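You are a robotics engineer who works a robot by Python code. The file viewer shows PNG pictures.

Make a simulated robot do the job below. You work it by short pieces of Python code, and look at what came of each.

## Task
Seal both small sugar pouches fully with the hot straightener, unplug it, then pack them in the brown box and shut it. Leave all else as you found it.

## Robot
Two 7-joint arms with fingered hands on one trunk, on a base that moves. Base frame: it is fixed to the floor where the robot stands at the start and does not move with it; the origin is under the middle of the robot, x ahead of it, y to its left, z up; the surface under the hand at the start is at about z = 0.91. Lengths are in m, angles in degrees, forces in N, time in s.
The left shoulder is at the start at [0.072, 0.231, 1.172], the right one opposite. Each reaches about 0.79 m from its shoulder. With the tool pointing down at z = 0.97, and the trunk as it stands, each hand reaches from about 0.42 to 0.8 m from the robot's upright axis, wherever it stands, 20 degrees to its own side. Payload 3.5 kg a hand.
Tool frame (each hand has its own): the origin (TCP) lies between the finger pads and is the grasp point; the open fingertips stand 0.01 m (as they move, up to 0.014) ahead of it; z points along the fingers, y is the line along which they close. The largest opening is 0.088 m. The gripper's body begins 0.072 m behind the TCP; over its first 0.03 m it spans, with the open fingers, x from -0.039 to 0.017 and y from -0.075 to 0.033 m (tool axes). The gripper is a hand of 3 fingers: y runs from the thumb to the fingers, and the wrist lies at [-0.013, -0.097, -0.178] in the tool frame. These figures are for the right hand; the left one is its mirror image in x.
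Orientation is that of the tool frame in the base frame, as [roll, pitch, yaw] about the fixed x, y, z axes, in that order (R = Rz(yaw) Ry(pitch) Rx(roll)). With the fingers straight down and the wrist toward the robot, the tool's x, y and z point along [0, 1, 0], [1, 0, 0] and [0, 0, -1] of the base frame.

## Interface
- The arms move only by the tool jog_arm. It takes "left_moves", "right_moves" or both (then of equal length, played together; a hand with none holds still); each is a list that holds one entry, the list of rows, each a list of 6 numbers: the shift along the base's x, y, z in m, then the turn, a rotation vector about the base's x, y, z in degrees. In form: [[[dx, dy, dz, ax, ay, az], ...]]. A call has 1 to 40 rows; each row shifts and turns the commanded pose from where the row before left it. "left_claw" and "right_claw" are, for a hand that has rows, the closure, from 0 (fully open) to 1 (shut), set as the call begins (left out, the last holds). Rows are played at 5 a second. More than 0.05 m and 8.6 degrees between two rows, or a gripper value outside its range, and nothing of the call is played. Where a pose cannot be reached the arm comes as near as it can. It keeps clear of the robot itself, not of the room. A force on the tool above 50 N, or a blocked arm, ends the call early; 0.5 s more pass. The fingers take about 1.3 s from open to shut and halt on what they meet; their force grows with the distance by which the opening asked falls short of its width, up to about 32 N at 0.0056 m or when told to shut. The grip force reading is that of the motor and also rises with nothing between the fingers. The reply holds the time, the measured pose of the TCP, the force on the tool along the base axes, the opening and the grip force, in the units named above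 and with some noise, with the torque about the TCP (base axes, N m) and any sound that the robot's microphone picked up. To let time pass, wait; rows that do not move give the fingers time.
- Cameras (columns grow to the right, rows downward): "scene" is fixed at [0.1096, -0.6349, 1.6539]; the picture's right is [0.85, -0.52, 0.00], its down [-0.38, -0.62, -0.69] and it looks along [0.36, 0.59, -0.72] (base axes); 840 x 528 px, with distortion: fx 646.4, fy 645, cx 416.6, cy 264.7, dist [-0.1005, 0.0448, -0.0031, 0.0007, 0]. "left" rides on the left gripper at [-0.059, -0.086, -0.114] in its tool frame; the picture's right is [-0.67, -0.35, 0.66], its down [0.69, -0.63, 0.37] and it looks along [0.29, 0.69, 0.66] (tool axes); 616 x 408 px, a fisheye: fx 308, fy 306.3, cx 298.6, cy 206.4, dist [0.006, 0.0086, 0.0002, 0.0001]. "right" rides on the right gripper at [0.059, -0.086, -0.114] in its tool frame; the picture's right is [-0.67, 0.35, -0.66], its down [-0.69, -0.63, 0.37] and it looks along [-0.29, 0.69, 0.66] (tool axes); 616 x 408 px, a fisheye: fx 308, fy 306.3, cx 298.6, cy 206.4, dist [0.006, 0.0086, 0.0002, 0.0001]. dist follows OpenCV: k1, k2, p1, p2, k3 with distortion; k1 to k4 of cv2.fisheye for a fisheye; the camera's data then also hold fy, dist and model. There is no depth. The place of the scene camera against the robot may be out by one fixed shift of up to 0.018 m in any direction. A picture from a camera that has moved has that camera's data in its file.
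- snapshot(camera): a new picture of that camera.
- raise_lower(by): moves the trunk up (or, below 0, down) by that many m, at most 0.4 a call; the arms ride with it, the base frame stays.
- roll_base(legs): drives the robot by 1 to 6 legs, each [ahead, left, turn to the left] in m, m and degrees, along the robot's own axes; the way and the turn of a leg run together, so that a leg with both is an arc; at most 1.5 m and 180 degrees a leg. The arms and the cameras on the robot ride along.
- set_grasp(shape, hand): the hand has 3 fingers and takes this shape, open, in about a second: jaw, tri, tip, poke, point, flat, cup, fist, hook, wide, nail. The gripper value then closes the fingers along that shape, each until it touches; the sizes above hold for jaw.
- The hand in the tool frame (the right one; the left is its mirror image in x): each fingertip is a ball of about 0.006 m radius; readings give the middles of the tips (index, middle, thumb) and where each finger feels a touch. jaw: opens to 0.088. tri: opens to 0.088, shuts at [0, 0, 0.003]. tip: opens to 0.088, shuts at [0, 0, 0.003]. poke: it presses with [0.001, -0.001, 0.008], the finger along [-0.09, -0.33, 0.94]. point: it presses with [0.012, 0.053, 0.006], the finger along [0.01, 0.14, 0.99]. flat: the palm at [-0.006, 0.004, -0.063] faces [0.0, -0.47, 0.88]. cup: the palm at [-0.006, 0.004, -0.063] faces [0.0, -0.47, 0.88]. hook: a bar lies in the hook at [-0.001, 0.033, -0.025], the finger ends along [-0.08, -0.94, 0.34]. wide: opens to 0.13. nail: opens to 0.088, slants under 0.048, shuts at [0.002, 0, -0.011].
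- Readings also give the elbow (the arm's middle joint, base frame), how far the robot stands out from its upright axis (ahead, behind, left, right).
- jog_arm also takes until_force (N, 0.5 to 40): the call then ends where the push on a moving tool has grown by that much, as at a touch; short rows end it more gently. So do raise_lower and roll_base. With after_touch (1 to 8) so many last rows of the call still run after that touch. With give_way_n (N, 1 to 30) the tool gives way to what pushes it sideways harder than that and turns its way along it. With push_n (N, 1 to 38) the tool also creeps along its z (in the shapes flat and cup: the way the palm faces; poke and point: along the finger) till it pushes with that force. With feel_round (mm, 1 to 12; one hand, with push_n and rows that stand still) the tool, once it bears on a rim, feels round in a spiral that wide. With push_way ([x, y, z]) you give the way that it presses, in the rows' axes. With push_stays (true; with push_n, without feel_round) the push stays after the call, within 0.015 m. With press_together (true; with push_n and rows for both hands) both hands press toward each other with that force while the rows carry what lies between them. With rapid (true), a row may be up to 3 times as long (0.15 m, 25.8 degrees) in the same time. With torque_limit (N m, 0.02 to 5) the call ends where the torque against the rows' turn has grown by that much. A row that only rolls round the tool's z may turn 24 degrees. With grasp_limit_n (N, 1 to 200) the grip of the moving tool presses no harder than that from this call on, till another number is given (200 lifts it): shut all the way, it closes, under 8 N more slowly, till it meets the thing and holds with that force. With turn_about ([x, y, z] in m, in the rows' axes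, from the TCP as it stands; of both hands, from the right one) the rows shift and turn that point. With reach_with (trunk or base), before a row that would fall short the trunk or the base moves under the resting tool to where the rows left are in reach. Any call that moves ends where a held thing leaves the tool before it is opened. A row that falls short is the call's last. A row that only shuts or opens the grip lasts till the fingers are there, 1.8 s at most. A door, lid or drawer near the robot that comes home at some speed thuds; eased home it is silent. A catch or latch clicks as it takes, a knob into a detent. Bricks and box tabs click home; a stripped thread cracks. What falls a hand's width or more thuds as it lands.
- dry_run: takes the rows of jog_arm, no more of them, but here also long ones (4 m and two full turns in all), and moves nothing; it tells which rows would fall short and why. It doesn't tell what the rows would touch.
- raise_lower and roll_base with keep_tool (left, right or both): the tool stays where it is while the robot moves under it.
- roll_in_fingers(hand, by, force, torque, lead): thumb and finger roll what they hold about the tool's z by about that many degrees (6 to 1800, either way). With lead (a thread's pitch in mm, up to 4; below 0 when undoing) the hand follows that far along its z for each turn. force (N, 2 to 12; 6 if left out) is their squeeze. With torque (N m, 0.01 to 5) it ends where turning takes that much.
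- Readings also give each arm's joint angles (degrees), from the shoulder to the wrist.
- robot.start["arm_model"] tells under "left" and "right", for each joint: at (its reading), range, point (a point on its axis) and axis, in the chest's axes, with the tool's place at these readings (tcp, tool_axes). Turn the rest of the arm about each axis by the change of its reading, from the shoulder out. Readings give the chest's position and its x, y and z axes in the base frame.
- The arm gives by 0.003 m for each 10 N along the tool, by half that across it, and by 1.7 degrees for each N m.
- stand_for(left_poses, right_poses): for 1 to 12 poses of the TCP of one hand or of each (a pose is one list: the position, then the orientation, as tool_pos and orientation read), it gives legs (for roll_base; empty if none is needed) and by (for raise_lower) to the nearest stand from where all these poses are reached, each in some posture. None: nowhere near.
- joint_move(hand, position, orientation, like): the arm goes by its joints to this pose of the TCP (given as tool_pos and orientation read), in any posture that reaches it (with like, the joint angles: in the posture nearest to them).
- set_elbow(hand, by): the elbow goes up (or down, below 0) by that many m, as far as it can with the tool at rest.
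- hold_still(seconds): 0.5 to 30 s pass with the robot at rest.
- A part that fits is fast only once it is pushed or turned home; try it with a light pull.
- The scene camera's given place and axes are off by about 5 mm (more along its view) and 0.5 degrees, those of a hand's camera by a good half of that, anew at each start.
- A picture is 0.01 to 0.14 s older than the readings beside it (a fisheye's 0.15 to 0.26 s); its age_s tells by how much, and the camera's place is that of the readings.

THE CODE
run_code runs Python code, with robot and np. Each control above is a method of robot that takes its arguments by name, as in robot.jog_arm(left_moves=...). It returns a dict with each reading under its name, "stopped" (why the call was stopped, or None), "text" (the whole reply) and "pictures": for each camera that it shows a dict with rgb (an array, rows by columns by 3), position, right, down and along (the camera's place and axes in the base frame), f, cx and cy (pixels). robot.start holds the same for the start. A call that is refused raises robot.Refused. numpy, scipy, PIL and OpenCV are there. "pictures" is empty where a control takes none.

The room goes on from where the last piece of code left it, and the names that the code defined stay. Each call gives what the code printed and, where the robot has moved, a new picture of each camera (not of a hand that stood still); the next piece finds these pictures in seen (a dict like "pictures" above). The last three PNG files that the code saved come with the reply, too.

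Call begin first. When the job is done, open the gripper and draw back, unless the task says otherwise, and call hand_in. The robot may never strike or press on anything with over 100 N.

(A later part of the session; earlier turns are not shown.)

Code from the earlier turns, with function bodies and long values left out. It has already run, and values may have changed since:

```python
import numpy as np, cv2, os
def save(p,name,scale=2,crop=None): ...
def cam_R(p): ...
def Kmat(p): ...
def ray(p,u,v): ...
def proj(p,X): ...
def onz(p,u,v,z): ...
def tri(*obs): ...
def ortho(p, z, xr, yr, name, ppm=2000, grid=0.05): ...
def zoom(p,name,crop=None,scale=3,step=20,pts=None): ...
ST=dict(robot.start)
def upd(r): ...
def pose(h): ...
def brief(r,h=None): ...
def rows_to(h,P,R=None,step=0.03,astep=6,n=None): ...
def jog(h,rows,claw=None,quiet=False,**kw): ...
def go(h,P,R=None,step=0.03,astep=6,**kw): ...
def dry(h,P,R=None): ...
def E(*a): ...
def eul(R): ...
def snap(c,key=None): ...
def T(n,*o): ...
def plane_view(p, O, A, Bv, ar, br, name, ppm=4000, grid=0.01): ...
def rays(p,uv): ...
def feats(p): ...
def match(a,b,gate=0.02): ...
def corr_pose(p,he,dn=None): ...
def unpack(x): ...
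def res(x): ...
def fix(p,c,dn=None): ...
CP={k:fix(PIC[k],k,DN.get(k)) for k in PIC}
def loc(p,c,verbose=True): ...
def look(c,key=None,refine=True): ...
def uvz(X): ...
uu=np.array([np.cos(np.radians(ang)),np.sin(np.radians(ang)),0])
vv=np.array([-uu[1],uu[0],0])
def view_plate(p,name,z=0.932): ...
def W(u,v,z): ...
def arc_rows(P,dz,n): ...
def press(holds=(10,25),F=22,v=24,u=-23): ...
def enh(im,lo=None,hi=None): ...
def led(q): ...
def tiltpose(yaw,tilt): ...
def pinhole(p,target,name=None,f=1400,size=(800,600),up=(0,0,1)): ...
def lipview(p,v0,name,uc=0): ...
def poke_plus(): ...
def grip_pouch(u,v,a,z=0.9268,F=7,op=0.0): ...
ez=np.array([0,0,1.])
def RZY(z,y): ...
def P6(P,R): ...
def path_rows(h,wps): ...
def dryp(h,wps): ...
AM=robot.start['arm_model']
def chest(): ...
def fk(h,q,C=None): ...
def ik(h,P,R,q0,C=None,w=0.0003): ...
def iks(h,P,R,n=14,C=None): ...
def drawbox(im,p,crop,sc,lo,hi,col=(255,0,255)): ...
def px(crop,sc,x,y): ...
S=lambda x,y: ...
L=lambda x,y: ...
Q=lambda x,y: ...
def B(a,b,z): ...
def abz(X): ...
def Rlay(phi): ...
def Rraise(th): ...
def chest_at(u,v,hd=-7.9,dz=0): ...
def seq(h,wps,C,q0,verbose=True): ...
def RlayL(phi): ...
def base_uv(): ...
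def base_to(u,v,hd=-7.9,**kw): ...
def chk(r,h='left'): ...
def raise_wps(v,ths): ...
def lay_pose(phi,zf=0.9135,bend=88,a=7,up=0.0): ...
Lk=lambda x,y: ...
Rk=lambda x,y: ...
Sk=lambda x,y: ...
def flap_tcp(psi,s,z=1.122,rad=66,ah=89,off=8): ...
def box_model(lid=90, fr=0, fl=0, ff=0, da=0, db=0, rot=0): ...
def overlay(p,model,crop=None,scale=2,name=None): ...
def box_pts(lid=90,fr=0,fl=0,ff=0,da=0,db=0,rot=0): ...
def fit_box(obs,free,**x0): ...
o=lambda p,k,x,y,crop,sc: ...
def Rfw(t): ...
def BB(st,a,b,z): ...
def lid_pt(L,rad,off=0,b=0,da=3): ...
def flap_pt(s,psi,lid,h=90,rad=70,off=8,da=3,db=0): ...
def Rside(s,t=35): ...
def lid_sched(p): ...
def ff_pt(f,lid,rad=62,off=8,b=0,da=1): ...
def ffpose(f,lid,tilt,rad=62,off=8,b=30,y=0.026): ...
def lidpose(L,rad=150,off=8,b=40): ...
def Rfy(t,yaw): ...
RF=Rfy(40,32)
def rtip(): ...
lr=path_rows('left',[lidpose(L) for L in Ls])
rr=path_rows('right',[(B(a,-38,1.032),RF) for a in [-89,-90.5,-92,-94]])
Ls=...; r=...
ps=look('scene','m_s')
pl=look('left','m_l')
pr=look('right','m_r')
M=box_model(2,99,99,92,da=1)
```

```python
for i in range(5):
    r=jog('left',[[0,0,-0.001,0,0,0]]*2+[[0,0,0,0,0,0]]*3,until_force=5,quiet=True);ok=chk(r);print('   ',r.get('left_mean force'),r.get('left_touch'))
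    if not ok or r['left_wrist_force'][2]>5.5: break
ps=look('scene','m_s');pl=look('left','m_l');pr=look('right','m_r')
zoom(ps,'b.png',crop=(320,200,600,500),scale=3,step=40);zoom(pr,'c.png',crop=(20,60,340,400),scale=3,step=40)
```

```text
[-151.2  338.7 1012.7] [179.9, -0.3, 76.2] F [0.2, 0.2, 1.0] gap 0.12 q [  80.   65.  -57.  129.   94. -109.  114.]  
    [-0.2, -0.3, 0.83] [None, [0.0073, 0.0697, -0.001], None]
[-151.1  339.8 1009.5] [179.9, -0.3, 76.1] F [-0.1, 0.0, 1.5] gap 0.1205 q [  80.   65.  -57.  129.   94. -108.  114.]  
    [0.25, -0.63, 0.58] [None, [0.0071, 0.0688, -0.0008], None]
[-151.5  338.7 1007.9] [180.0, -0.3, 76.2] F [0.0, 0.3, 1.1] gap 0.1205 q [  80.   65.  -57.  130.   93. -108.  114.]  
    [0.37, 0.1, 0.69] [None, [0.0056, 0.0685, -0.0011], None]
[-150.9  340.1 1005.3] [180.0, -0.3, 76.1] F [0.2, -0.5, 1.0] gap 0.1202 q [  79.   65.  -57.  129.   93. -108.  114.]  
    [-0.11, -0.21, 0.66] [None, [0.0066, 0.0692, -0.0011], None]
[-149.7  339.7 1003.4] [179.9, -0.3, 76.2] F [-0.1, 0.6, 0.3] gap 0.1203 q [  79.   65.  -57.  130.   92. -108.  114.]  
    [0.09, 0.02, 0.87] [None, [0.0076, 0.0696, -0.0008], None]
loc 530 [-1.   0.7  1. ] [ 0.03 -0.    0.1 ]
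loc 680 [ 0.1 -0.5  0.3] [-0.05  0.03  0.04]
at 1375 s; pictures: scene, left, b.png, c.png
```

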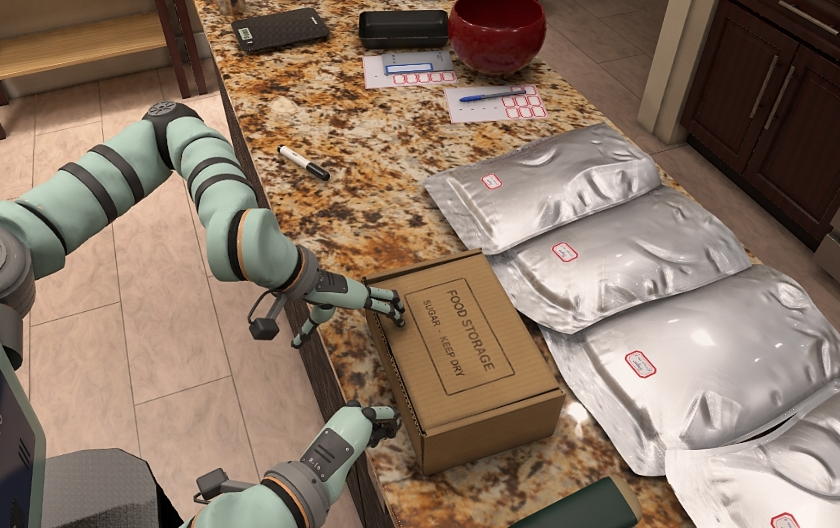

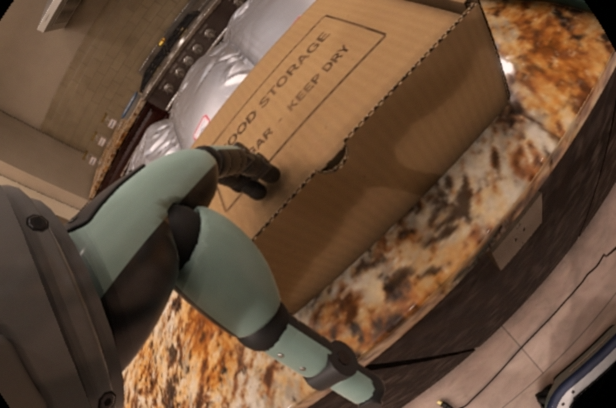

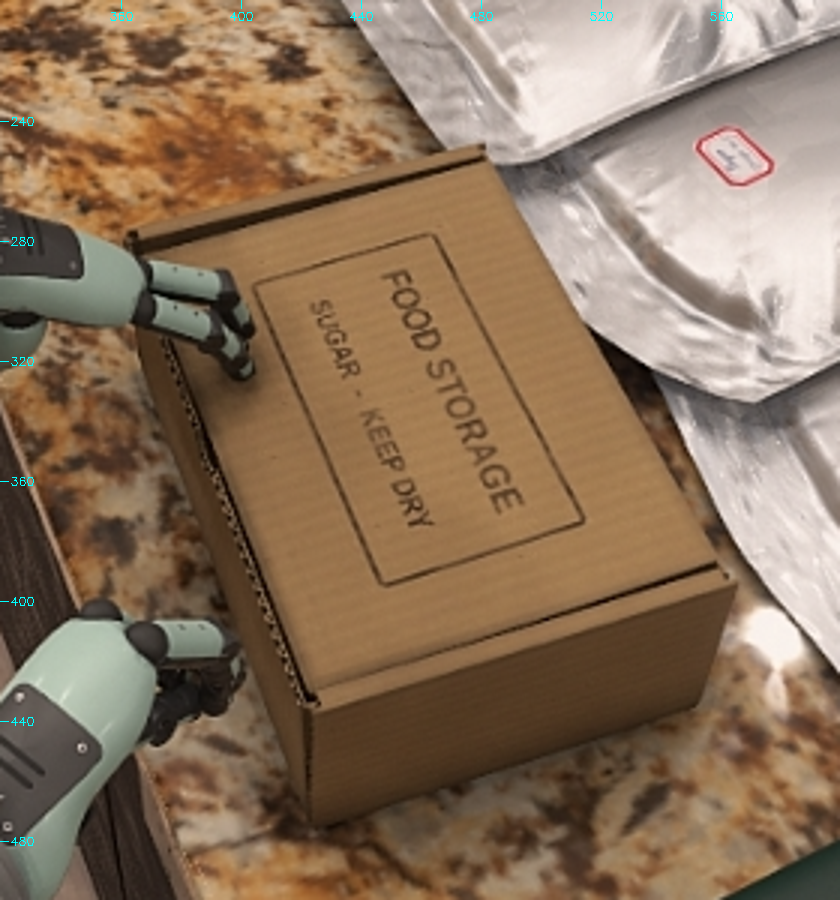

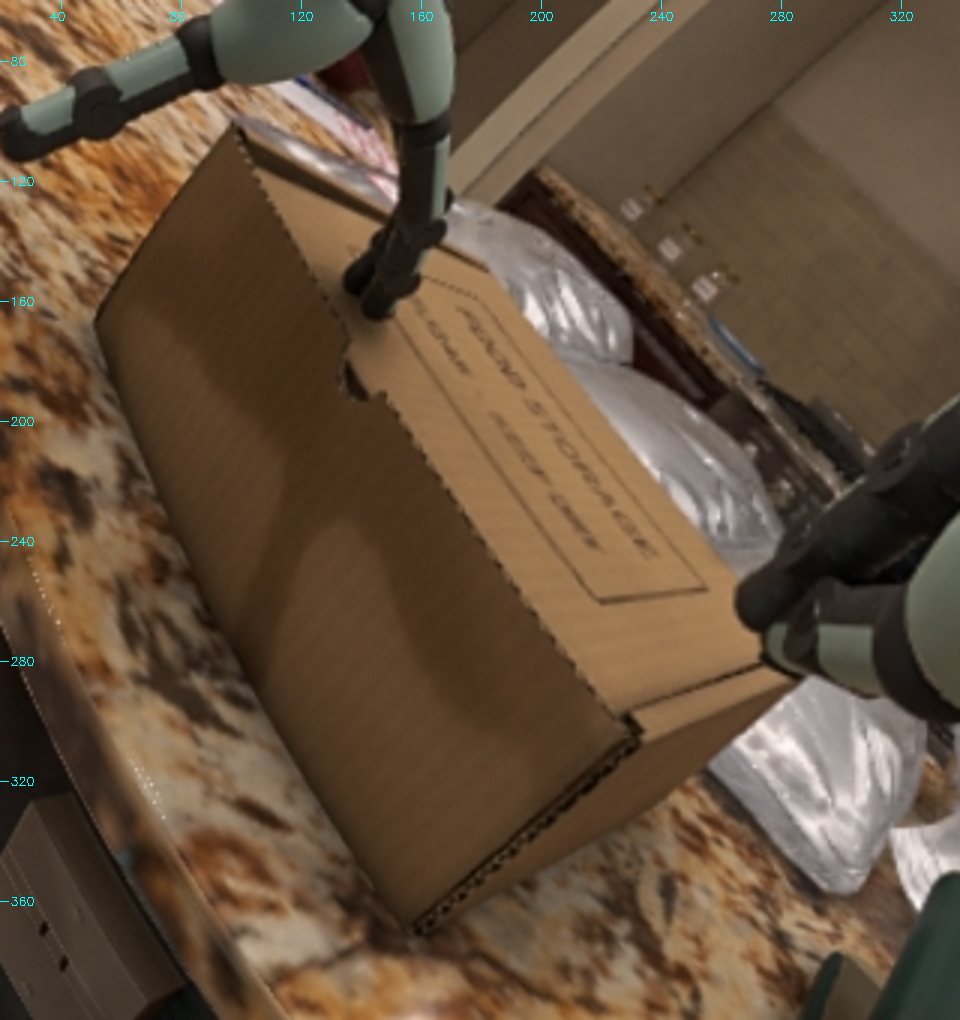

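```python
for i in range(3):
    r=jog('left',[[0,0,-0.001,0,0,0]]*2+[[0,0,0,0,0,0]]*3,until_force=3,quiet=True);ok=chk(r);print('   ',r.get('left_mean force'),r.get('left_touch'))
    mf=r.get('left_mean force')
    if not ok or (mf and mf[2]>2.5): break
r=robot.hold_still(seconds=5);upd(r);print(r.get('left_mean force'))
ps=look('scene','m_s');pr=look('right','m_r')
zoom(ps,'b.png',crop=(320,200,600,500),scale=3,step=40);zoom(pr,'c.png',crop=(20,60,340,400),scale=3,step=40)
```

```text
[-149.8  341.2 1002.1] [180.0, -0.3, 76.1] F [-0.5, -0.4, 0.6] gap 0.1203 q [  79.   65.  -57.  130.   92. -108.  114.]  
    [-0.47, -0.15, 0.69] [None, [0.007, 0.0686, -0.0011], None]
[-152.2  341.1  999.9] [179.8, -0.2, 76.2] F [-0.1, 1.1, 1.3] gap 0.1202 q [  78.   65.  -58.  130.   91. -108.  114.]  
    [0.0, 0.52, 2.04] [None, [0.0082, 0.0701, -0.0002], None]
[-150.3  340.8  999.1] [179.5, -0.2, 76.1] F [0.1, 1.3, 4.1] gap 0.1205 q [  78.   65.  -58.  130.   91. -108.  114.]  
    [0.24, 0.51, 3.53] [None, [0.0082, 0.0698, -0.0011], None]
[0.55, 0.02, 4.55]
loc 717 [ 0.3 -0.5  0.2] [-0.05  0.04  0.04]
at 1387 s; pictures: scene, left, b.png, c.png
```

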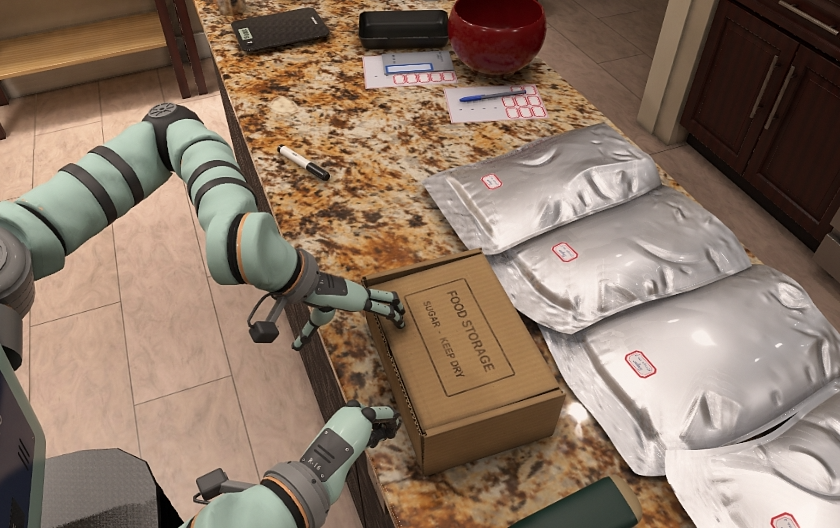

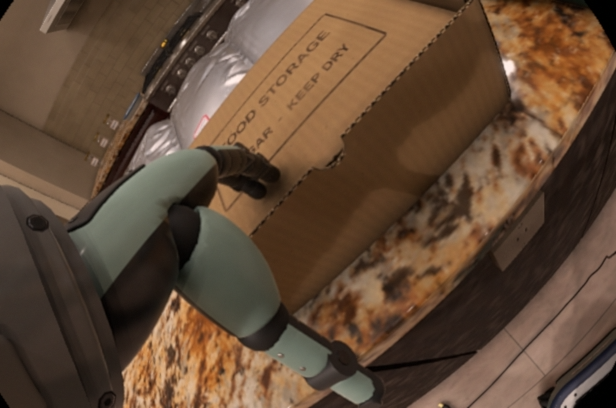

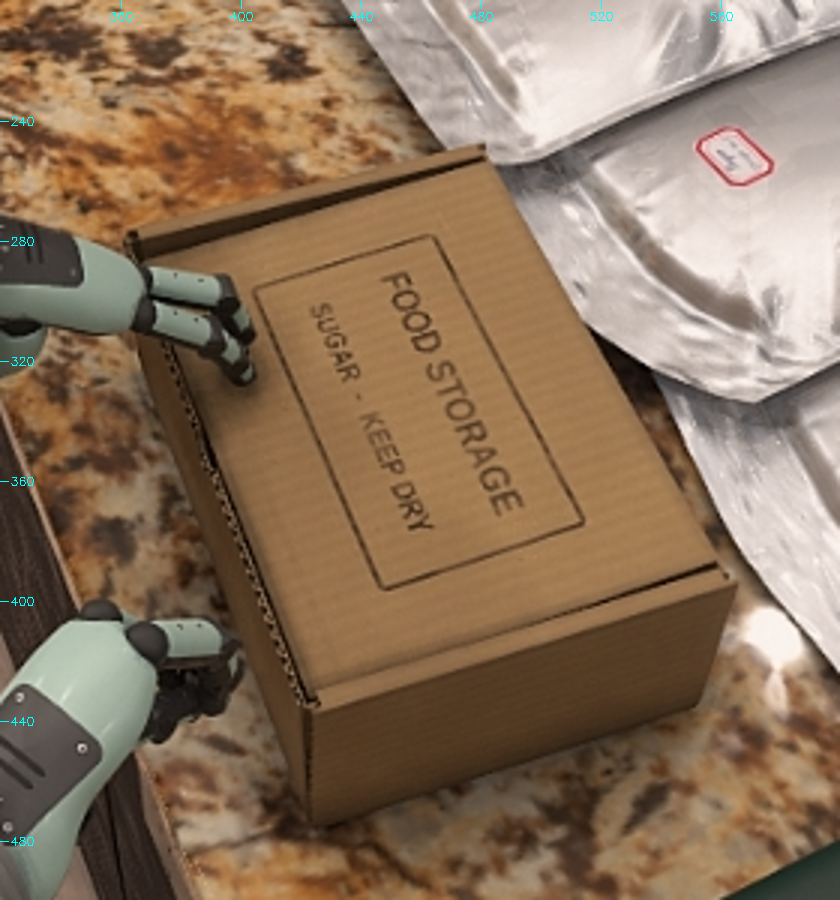

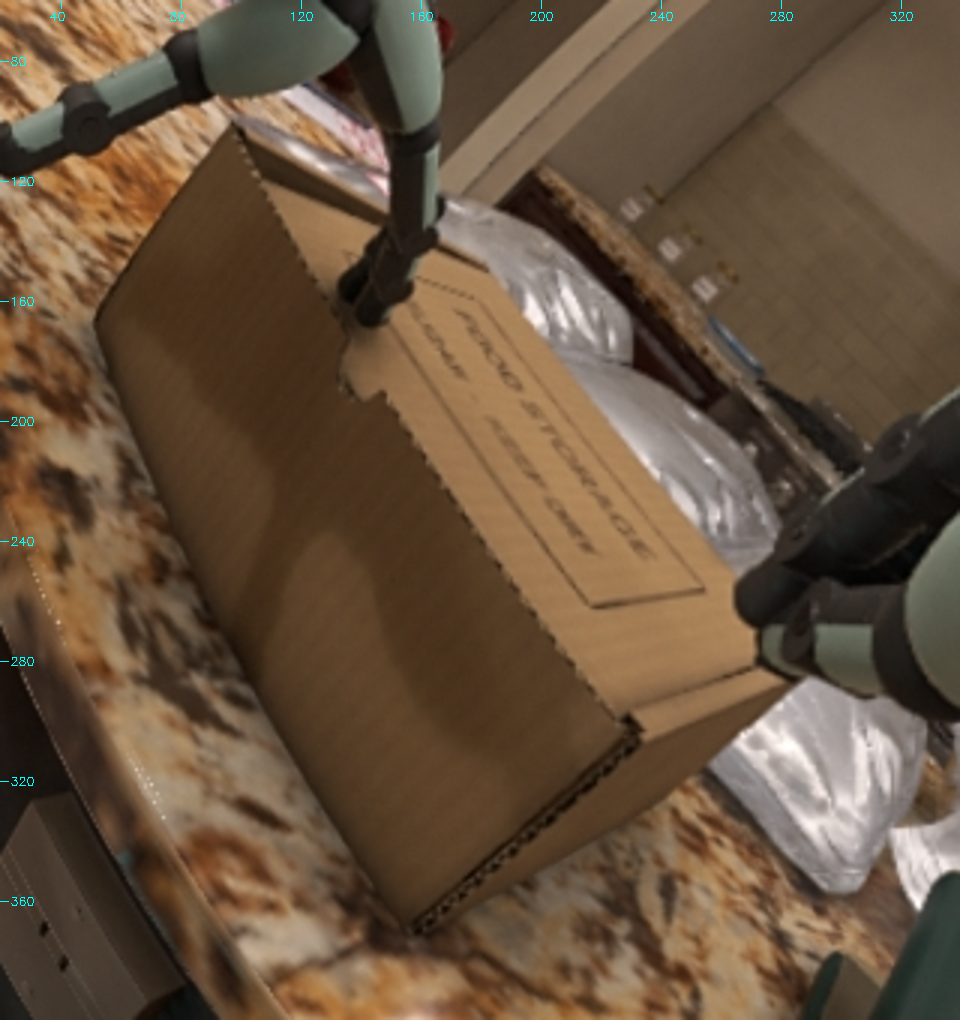

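```python
r=jog('left',[[0,0,0.002,0,0,0]]*12+[[0,0,0.008,0,0,0]]*6,quiet=True);chk(r)
r=robot.hold_still(seconds=3);upd(r)
ps=look('scene','m_s');pr=look('right','m_r');pl=look('left','m_l')
zoom(ps,'b.png',crop=(320,200,600,500),scale=3,step=40);zoom(pr,'c.png',crop=(20,60,340,400),scale=3,step=40)
```

```text
[-151.8  341.  1070.1] [-179.9, -0.2, 76.0] F [-0.6, 0.2, 0.4] gap 0.1199 q [  88.   67.  -54.  127.  106. -113.  114.]  
loc 777 [ 0.1 -0.5  0.3] [-0.05  0.02  0.04]
loc 649 [-1.5  0.6 -0.2] [0.07 0.07 0.04]
at 1398 s; pictures: scene, left, b.png, c.png
```

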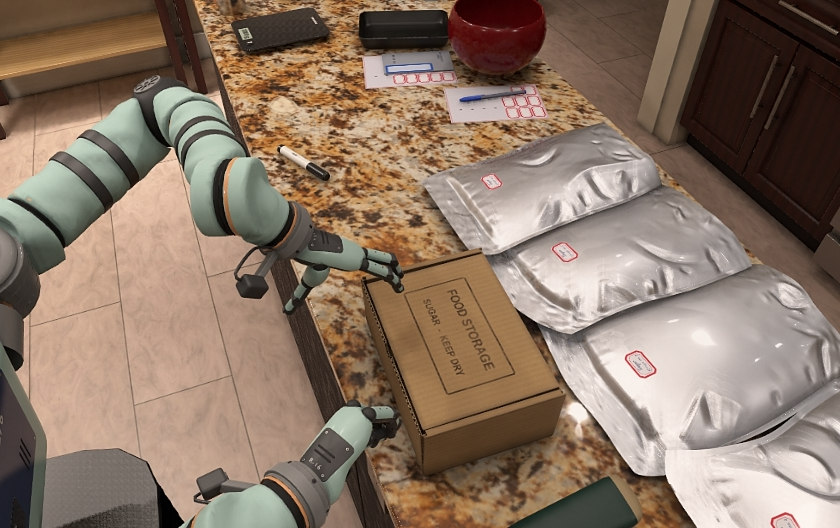

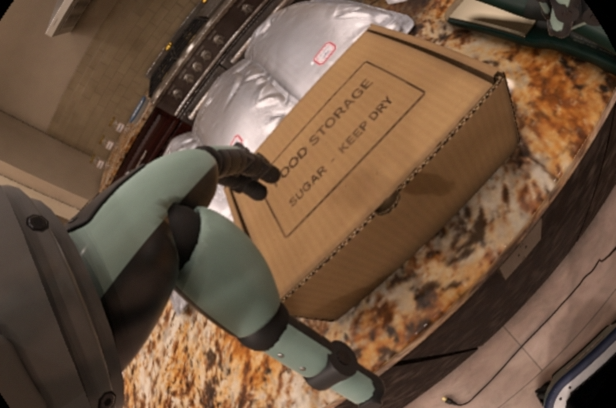

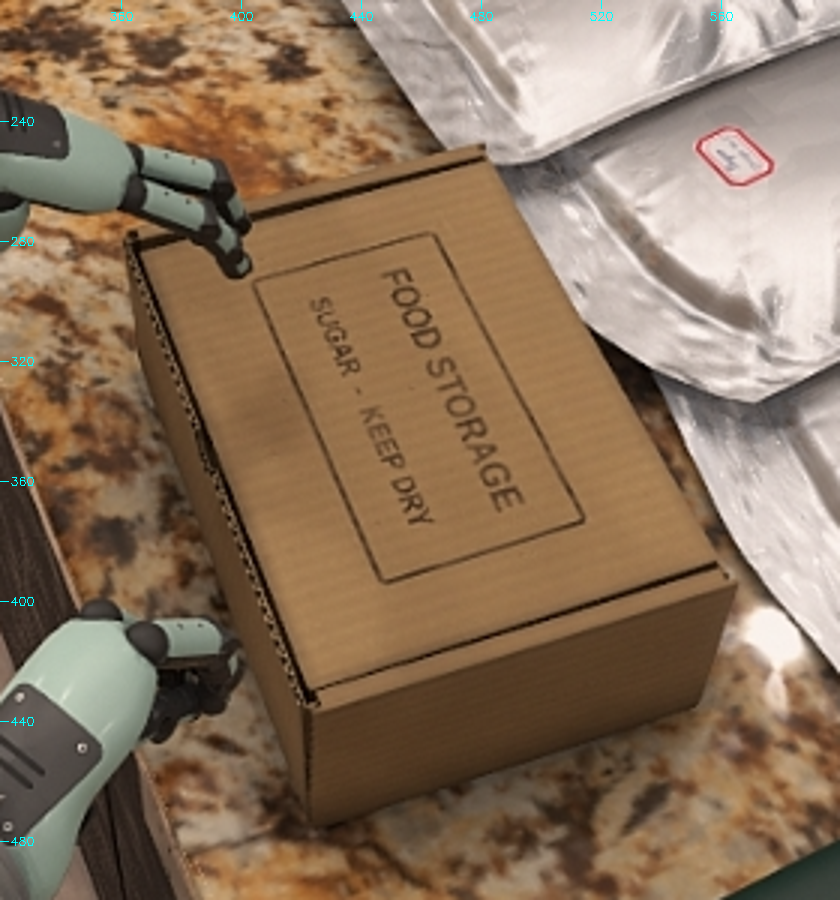

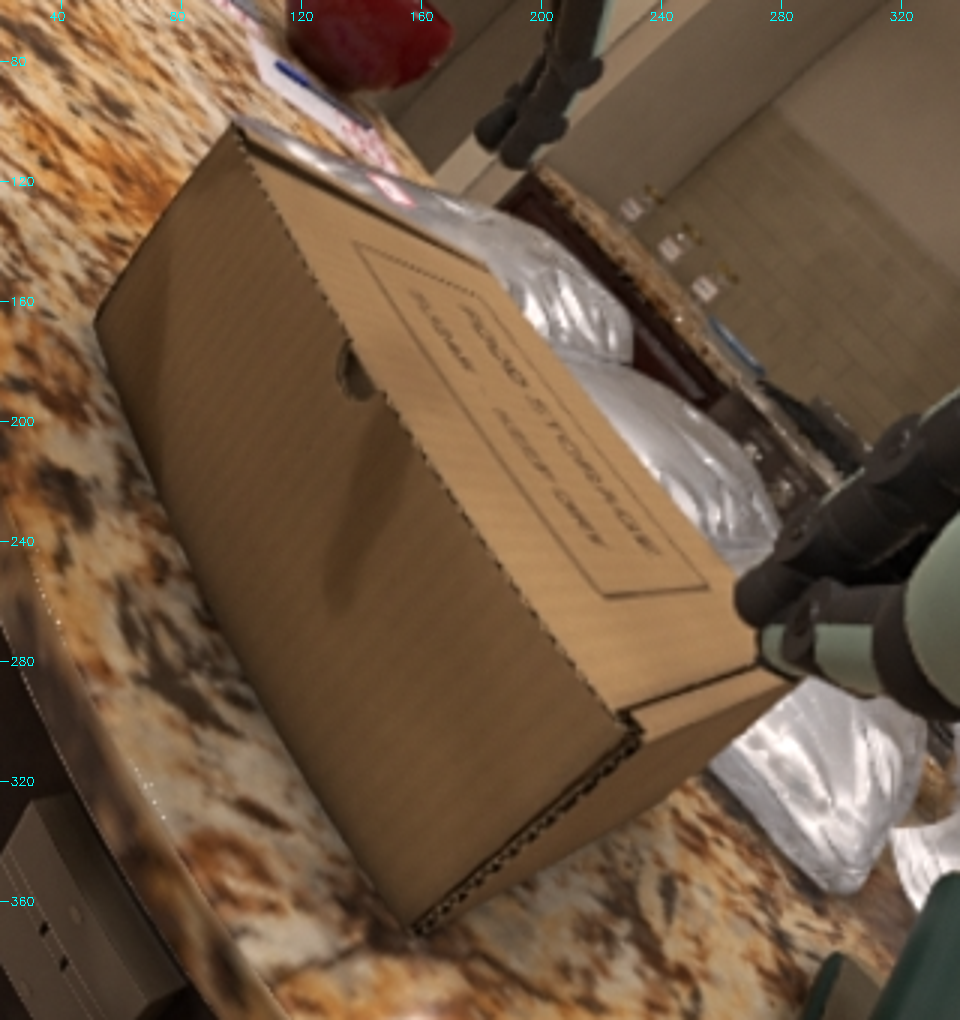

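```python
print(ST['trunk travel left (down, up)'],ST['stands out'],ST['robot x, y, heading'],base_uv(),ST['chest position'],ST['chest axes'])
print(uu,vv)
print([k for k in CP.keys()])
```

```text
[-0.221, 0.233] [0.544, 0.264, 0.503, 0.408] [-0.2048, -0.1947, -13.6] [-633.9  232.   -13.6] [-0.1841, -0.197, 1.1419] [[0.962, -0.2289, -0.1489], [0.2314, 0.9729, -0.0003], [0.145, -0.0342, 0.9888]]
[ 0.9905 -0.1374  0.    ] [0.1374 0.9905 0.    ]
['s0', 'r0', 'l0', 'r1', 'r2', 'r3', 'l1', 'r4', 'r5', 'r6', 'l2', 'r7', 'r8', 'r9', 's1', 'r10', 'r11', 'r12', 'r13', 'l3', 'r14', 'l4', 's2', 'r15', 'r16', 'r17', 'r18', 'r19', 'r20', 'r21', 'r22', 'l5', 'r23', 'r24', 'r25', 'l6', 't0', 't1', 'r26', 'r27', 'v0', 'v1', 'v2', 'l7', 'v3', 'v4', 'v5', 'r28', 'pr_c', 'pr_e', 'pr_a', 'pr_b', 'r29', 'r30', 'v6', 'v7', 'r31', 'r32', 'r33', 'r34', 'r35', 'r36', 'e1', 'e2', 'e3', 'r37', 'r38', 'r39', 'r40', 'pr_d', 'r41', 'r42', 'l8', 'r43', 'r44', 'a1', 'a1l', 'a2', 'a3', 'a4', 'a5', 'a6', 'a7', 'a8', 'a9', 'a10', 's3', 'a11', 'pl1', 'pl2', 'pl3', 'pr3', 'pl4', 'pr4', 'pr5', 'pl5', 'pr6', 's4', 'pr7', 's5', 'bl1', 'k1', 'k1r', 'k2r', 'k3r', 's6', 'k3l', 'k4r', 'k5l', 'k6l', 'k7r', 'k8l', 'k8r', 's7', 'k9l', 'k10l', 'k11l', 'f1', 'f2', 'f_a', 'f_al', 's8', 'f3', 'f3l', 'f_b', 's9', 's10', 'f4', 's11', 'f5', 'f5l', 's12', 'f6l', 'f6', 'f7l', 'f8l', 's13', 'f9', 'f10', 's14', 'f11', 'g1l', 'g2', 's15', 'g3', 'g4', 'm_s', 'm_l', 'm_r']
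at 1398 s; pictures: none, as the robot has not moved
```

```python
print(uvz(np.zeros(3)))
r=go('left',W(-190,480,1.15),E(180,0,90),quiet=True);chk(r)
r=robot.set_grasp(shape='jaw',hand='left');upd(r)
r=go('right',W(-200,-60,1.15),E(180,0,110),claw=0.0,quiet=True);chk(r,'right')
pr=look('right','n_r1');pl=look('left','n_l1');ps=look('scene','n_s1')
zoom(pr,'a.png',scale=2,step=40);zoom(pl,'b.png',scale=2,step=40)
```

```text
[-457.8  453.     0. ]
[-189.5  480.  1149. ] [179.8, 0.2, 90.1] F [0.2, -0.1, 0.2] gap 0.1199 q [  91.   97.  -47.  130.  124. -112.  107.]  
[-202.6  -62.8 1151. ] [179.7, -0.3, 110.2] F [0.3, -0.6, -0.4] gap 0.0823 q [  62.   72.   -8.  115.  129. -118.   59.]  
loc 2276 [-0.  -0.8  1.2] [ 0.01 -0.09  0.04]
loc 601 [-1.7 -0.6  0.4] [ 0.02 -0.04 -0.02]
at 1410 s; pictures: scene, right, left, a.png, b.png
```

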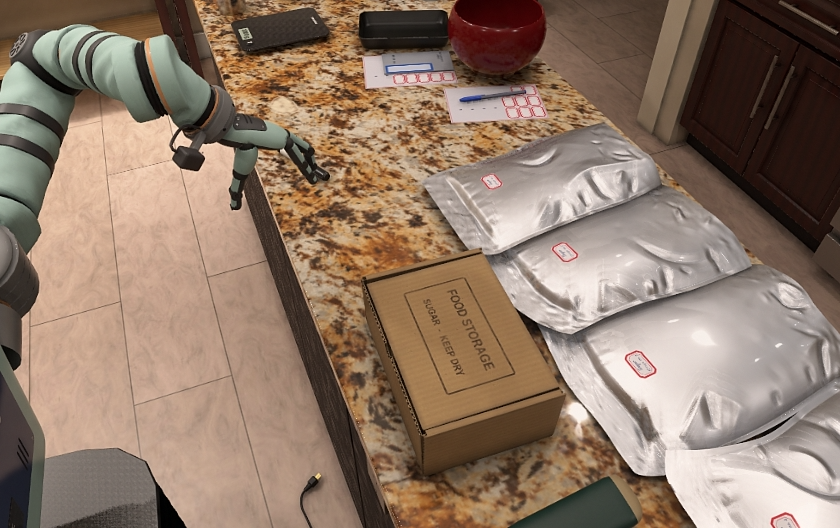

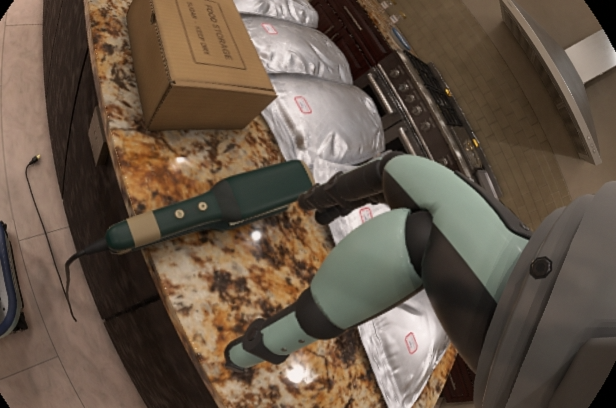

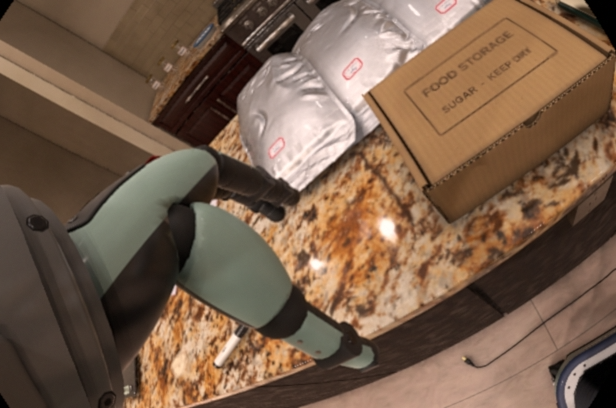

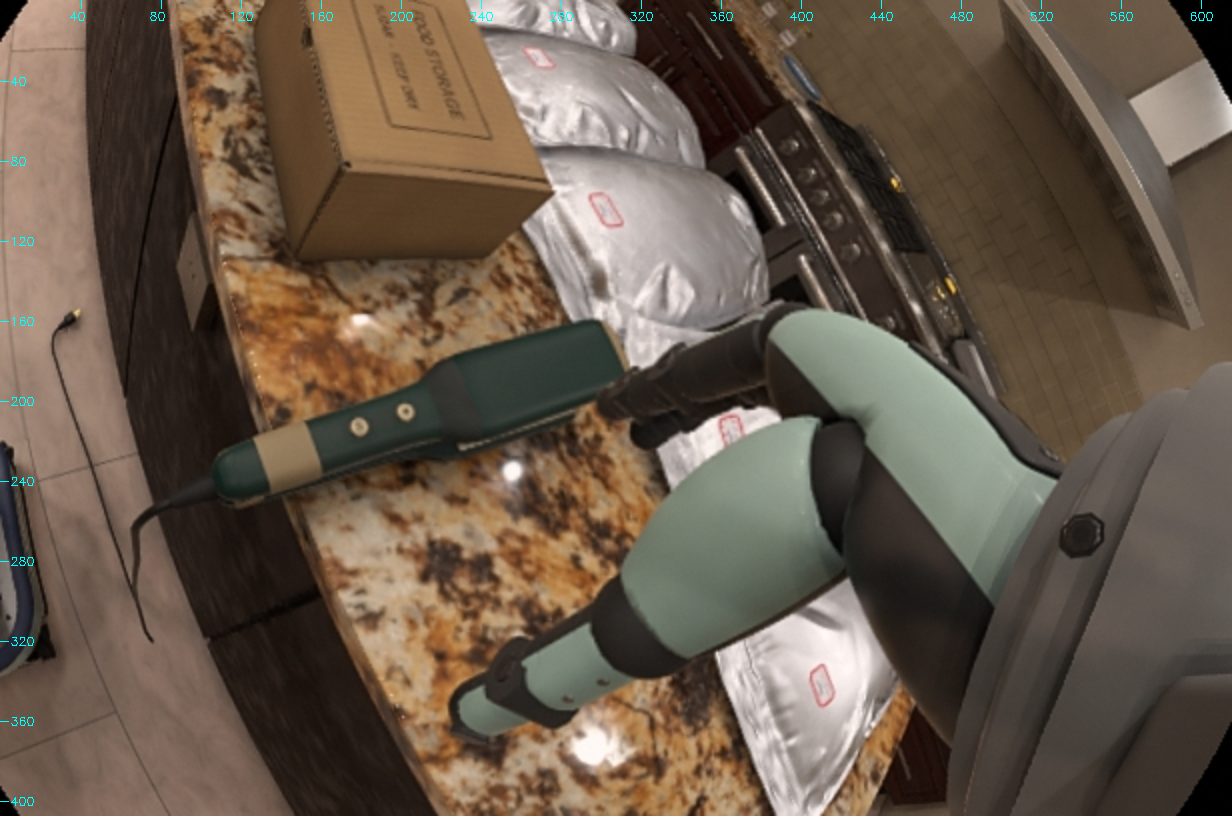

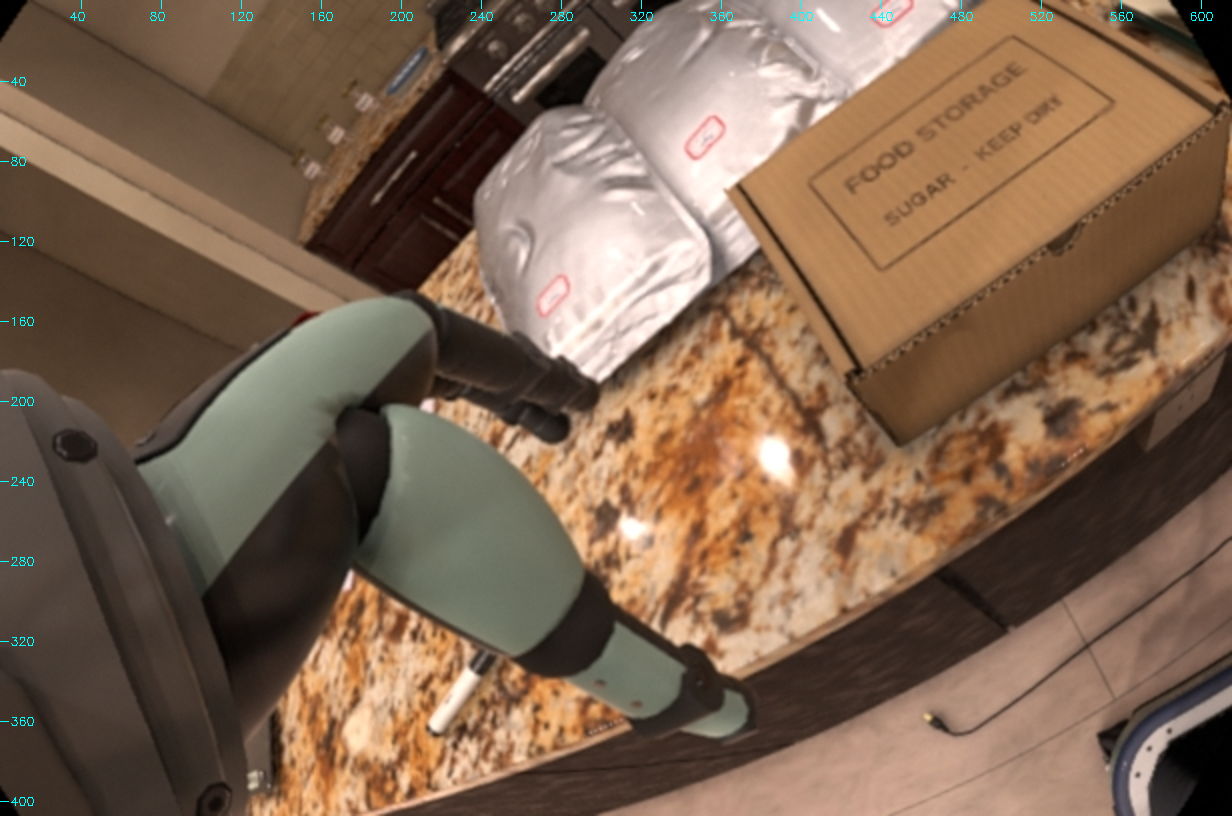

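```python
def RP(a,l,z):
    x,y,h=ST['robot x, y, heading'];return np.array([x,y,0])+E(0,0,h).apply([a,l,z])
def RO(r,p,y): return E(0,0,ST['robot x, y, heading'][2])*E(r,p,y)
print(dryp('right',[(RP(0.3,-0.55,1.05),RO(180,0,45)),(RP(0.05,-0.7,1.0),RO(180,0,-20))])['text'][:10])
print(dryp('left',[(RP(0.3,0.55,1.05),RO(180,0,135)),(RP(0.05,0.7,1.0),RO(180,0,200))])['text'][:10])
print(uvz(RP(0.3,-0.55,1.05)),uvz(RP(0.05,-0.7,1.0)),uvz(RP(0.3,0.55,1.05)),uvz(RP(0.05,0.7,1.0)))
print(AM['right']['range'],AM['left']['range'])
```

```text
every row is in reach
right fingertips at the last pose, as now bent (base frame): [[-0.341, -0.928, 0.996], [-0.355, -0.921, 0.996], [-0.291, -0.843, 0.998]]
every row 
every row is in reach
left fingertips at the last pose, as now bent (base frame): [[0.008, 0.524, 0.998], [-0.006, 0.523, 0.997], [0.014, 0.424, 1.0]]
every row 
[-390.  -345.1 1050. ] [-653.7 -469.5 1000. ] [-280.8  749.5 1050. ] [-514.6  923.5 1000. ]
[[-66.0, 170.0], [-23.0, 147.0], [-147.0, 147.0], [2.0, 144.0], [-164.0, 164.0], [-164.0, 164.0], [-172.0, 172.0]] [[-66.0, 170.0], [-23.0, 147.0], [-147.0, 147.0], [2.0, 144.0], [-164.0, 164.0], [-164.0, 164.0], [-172.0, 172.0]]
at 1412 s; pictures: scene
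```

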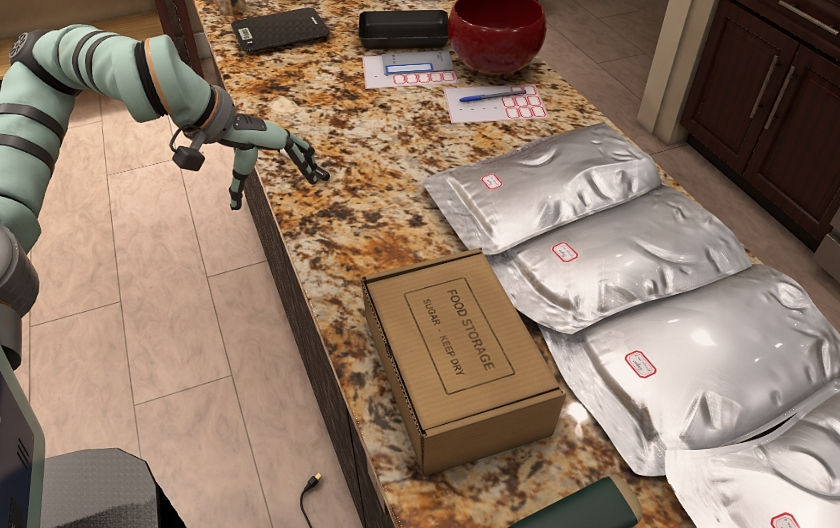

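```python
r=go('right',RP(0.3,-0.5,1.12),RO(180,0,45),quiet=True,until_force=8);chk(r,'right')
p=look('right','n_r2',refine=False);zoom(p,'a.png',scale=1.6,step=40)
r=go('right',RP(0.1,-0.62,1.08),RO(180,0,-10),quiet=True,until_force=8);chk(r,'right')
p=look('right','n_r3',refine=False);zoom(p,'b.png',scale=1.6,step=40)
```

```text
[-383.1 -293.  1119.1] [-179.7, 0.4, 31.6] F [0.2, 1.1, 0.5] gap 0.0823 q [ -22.   80.   69.  128.  129. -143.  114.]  
[-595.  -396.8 1080.5] [179.7, -0.1, -23.8] F [0.4, 0.5, -0.5] gap 0.0823 q [ -59.   56.   90.  127.  120. -146.  137.]
at 1437 s; pictures: scene, right, a.png, b.png
```

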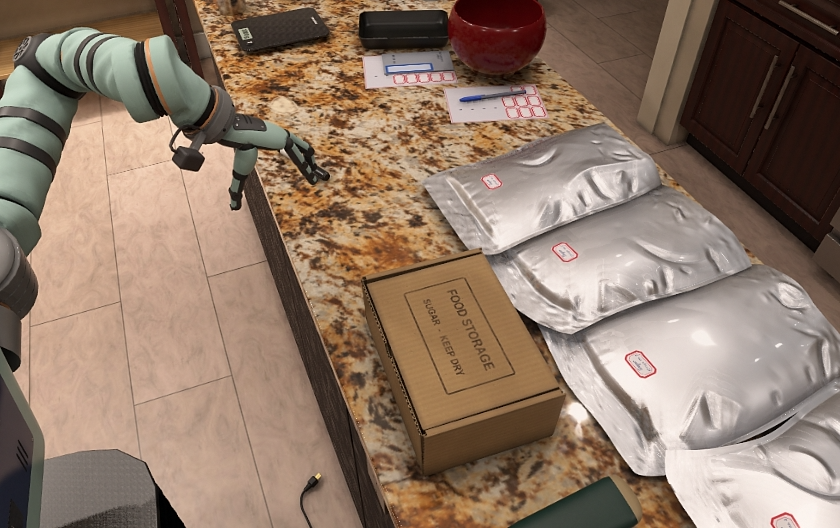

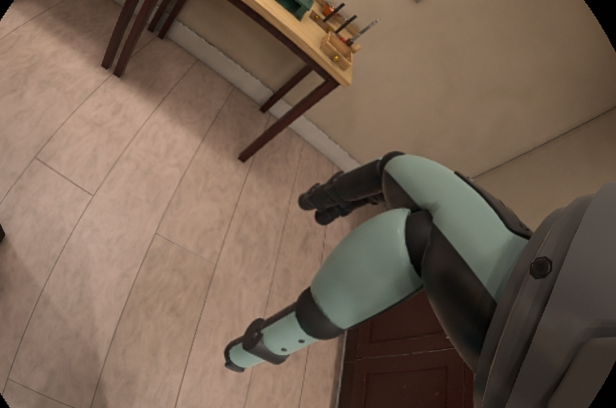

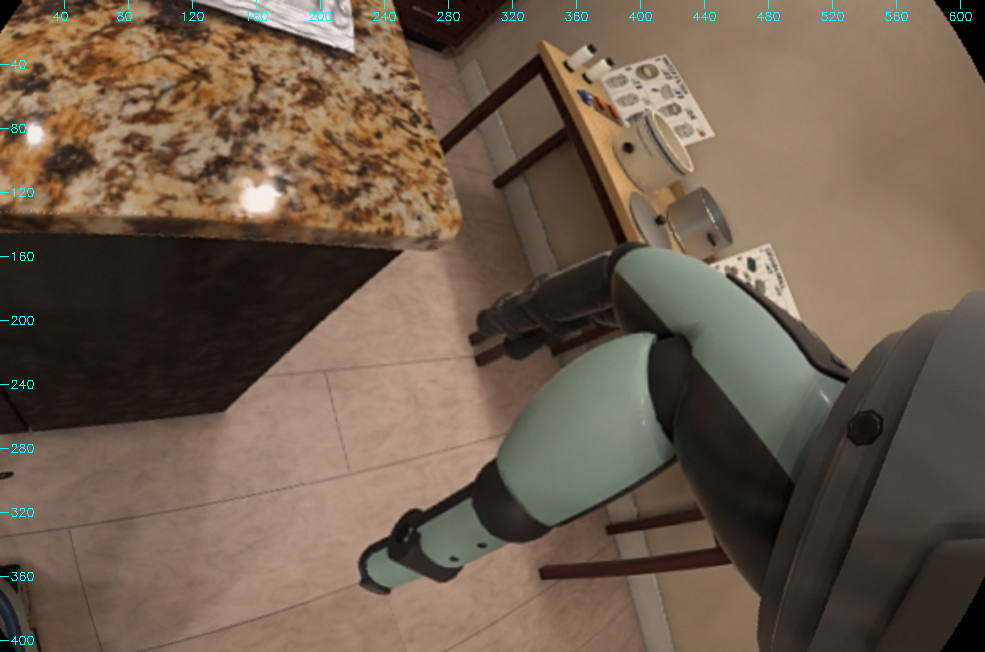

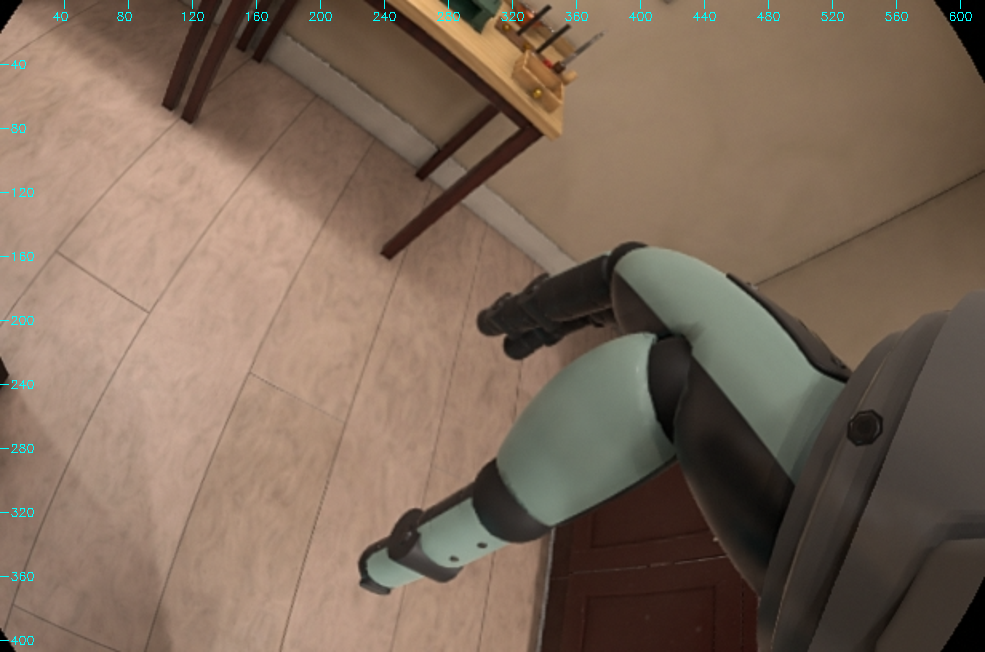

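```python
p=CP['n_r3']
for n,(a,b) in dict(door1=(344,330),door2=(338,400),leg=(241,160),leg2=(116,76),f1=(10,400),f2=(150,400)).items(): print(n,uvz(onz(p,a,b,0)))
p=CP['n_r2']
for n,(a,b) in dict(cab=(140,257),cab2=(20,269)).items(): print(n,uvz(onz(p,a,b,0)))
p=CP['n_r1']
for a,b in [(39,157),(27,170),(35,200),(50,245),(66,295),(76,320)]: print(uvz(onz(p,a,b,0.003)))
r=go('right',RP(0.3,-0.5,1.12),RO(180,0,45),quiet=True);chk(r,'right')
r=go('right',W(-230,-60,1.15),E(180,0,110),quiet=True);chk(r,'right')
```

```text
door1 [-1847.9  -801.1     0. ]
door2 [-1865.2  -386.7     0. ]
leg [ -927.3 -1466.      0. ]
leg2 [ -110.5 -1468.6     0. ]
f1 [-402.4  -34.2    0. ]
f2 [-876.8 -216.9    0. ]
cab [-153.5 -543.1    0. ]
cab2 [-147.4  -53.4    0. ]
[-206.2  672.3    3. ]
[-268.6  623.1    3. ]
[-258.9  484.9    3. ]
[-244.4  290.9    3. ]
[-247.5   91.1    3. ]
[-247.7   -8.1    3. ]
[-385.7 -294.  1120.4] [-179.9, 0.2, 31.4] F [-0.1, -0.6, -0.1] gap 0.0823 q [ -31.   81.   75.  128.  126. -135.  110.]  
[-229.8  -59.4 1149.7] [-179.9, -0.4, 110.0] F [0.5, 0.9, -0.5] gap 0.0823 q [-11. 124.  40. 115. 140. -63.  24.]
at 1445 s; pictures: scene, right
```

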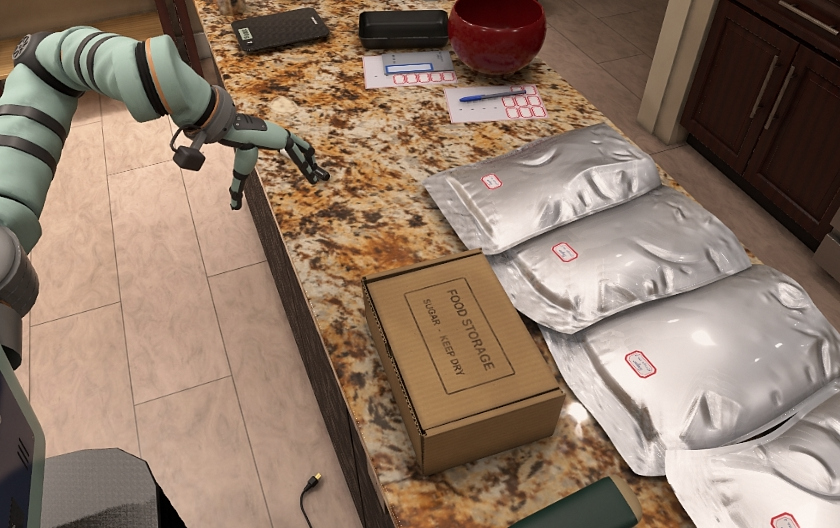

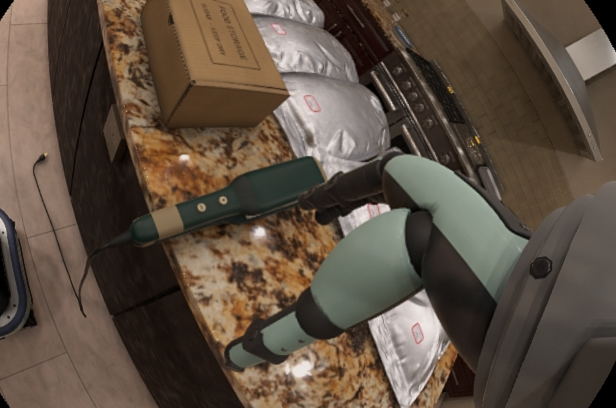

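```python
r=base_to(-880,150,-7.9)
r=base_to(-870,-20,-7.9)
print(ST['chest position'],ST['trunk travel left (down, up)'],uvz(pose('left')[0]),uvz(pose('right')[0]))
def Rshake(h,psi,dn=0):
    # fingers horizontal, yawed psi (deg, to the left of +u), dn degrees downward; closing line horizontal
    a=np.radians(psi);d=np.radians(dn)
    f=np.cos(a)*uu+np.sin(a)*vv;l=-np.sin(a)*uu+np.cos(a)*vv
    return RZY(np.cos(d)*f-np.sin(d)*ez,l if h=='left' else -l)
c,Rc=chest()
for dz in [0,-0.15]:
    C=(c+np.array([0,0,dz]),Rc)
    print('dz',dz)
    seq('left',[(W(-420,130,1.15),Rshake('left',-45)),(W(-420,130,0.8),Rshake('left',-45)),(W(-400,110,0.5),Rshake('left',-45,10)),(W(-290,15,0.47),Rshake('left',-45,10))],C,[20,20,-20,100,0,0,0])
    seq('right',[(W(-450,-150,1.15),Rshake('right',50)),(W(-450,-150,0.8),Rshake('right',50)),(W(-420,100,0.6),Rshake('right',60,10))],C,[20,20,-20,100,0,0,0])
```

```text
base [-870.3  134.3   -7.9] None []
base [-870.8  -18.3   -7.9] None []
[-0.4594, -0.4108, 1.143] [-0.221, 0.233] [-456.5  269.4 1149.9] [-444.4 -271.2 1148.8]
dz 0
[ 26.  -2.   0. 140.  24. -73. 108.] err 0.552 elbow [-697.  202.  859.] wrist [-559.  189. 1111.]
[-11.   2. -11. 103.   1.   7.  85.] err 0.000 elbow [-893.  229.  844.] wrist [-614.  187.  787.]
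[ 25.  -2. -13.  11.   2.  54.  63.] err 0.527 elbow [-703.  196.  857.] wrist [-603.  169.  590.]
[ 36.  -7. -17.  11.  27.  34.  52.] err 1.250 elbow [-659.  158.  885.] wrist [-520.   96.  641.]
[ 22.  16.   0. 140.  38. -62. 112.] err 0.762 elbow [-709. -327.  864.] wrist [-559. -253. 1098.]
[-14.   8. -16. 106.   7.   9.  81.] err 0.000 elbow [-910. -290.  852.] wrist [-639. -224.  787.]
[ 32. -19. -29.  11.  16.  52.  48.] err 0.211 elbow [-699. -130.  887.] wrist [-596.  -13.  645.]
dz -0.15
[  70.   21.    3.  140.   71. -145.  168.] err 0.183 elbow [-520.  266.  890.] wrist [-601.  188. 1155.]
[  3.  35. -31. 133. -31. -49. 168.] err 0.001 elbow [-814.  386.  731.] wrist [-614.  187.  787.]
[  2. -10.   4.  66. -35.  28.  92.] err 0.001 elbow [-824.  175.  690.] wrist [-594.  167.  518.]
[ 41. -12.  22.  11. -22.  45.  59.] err 0.208 elbow [-644.  149.  747.] wrist [-491.   77.  514.]
[  73.   15.   11.  140.   84. -155.  168.] err 0.374 elbow [-513. -262.  897.] wrist [-606. -233. 1167.]
[ -1.  38. -32. 136. -33. -45. 168.] err 0.001 elbow [-835. -429.  742.] wrist [-639. -224.  787.]
[  4. -13. -31.  78. -90. -13. 168.] err 0.087 elbow [-816. -172.  698.] wrist [-591.   -7.  629.]
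at 1451 s; pictures: scene, right, left
```

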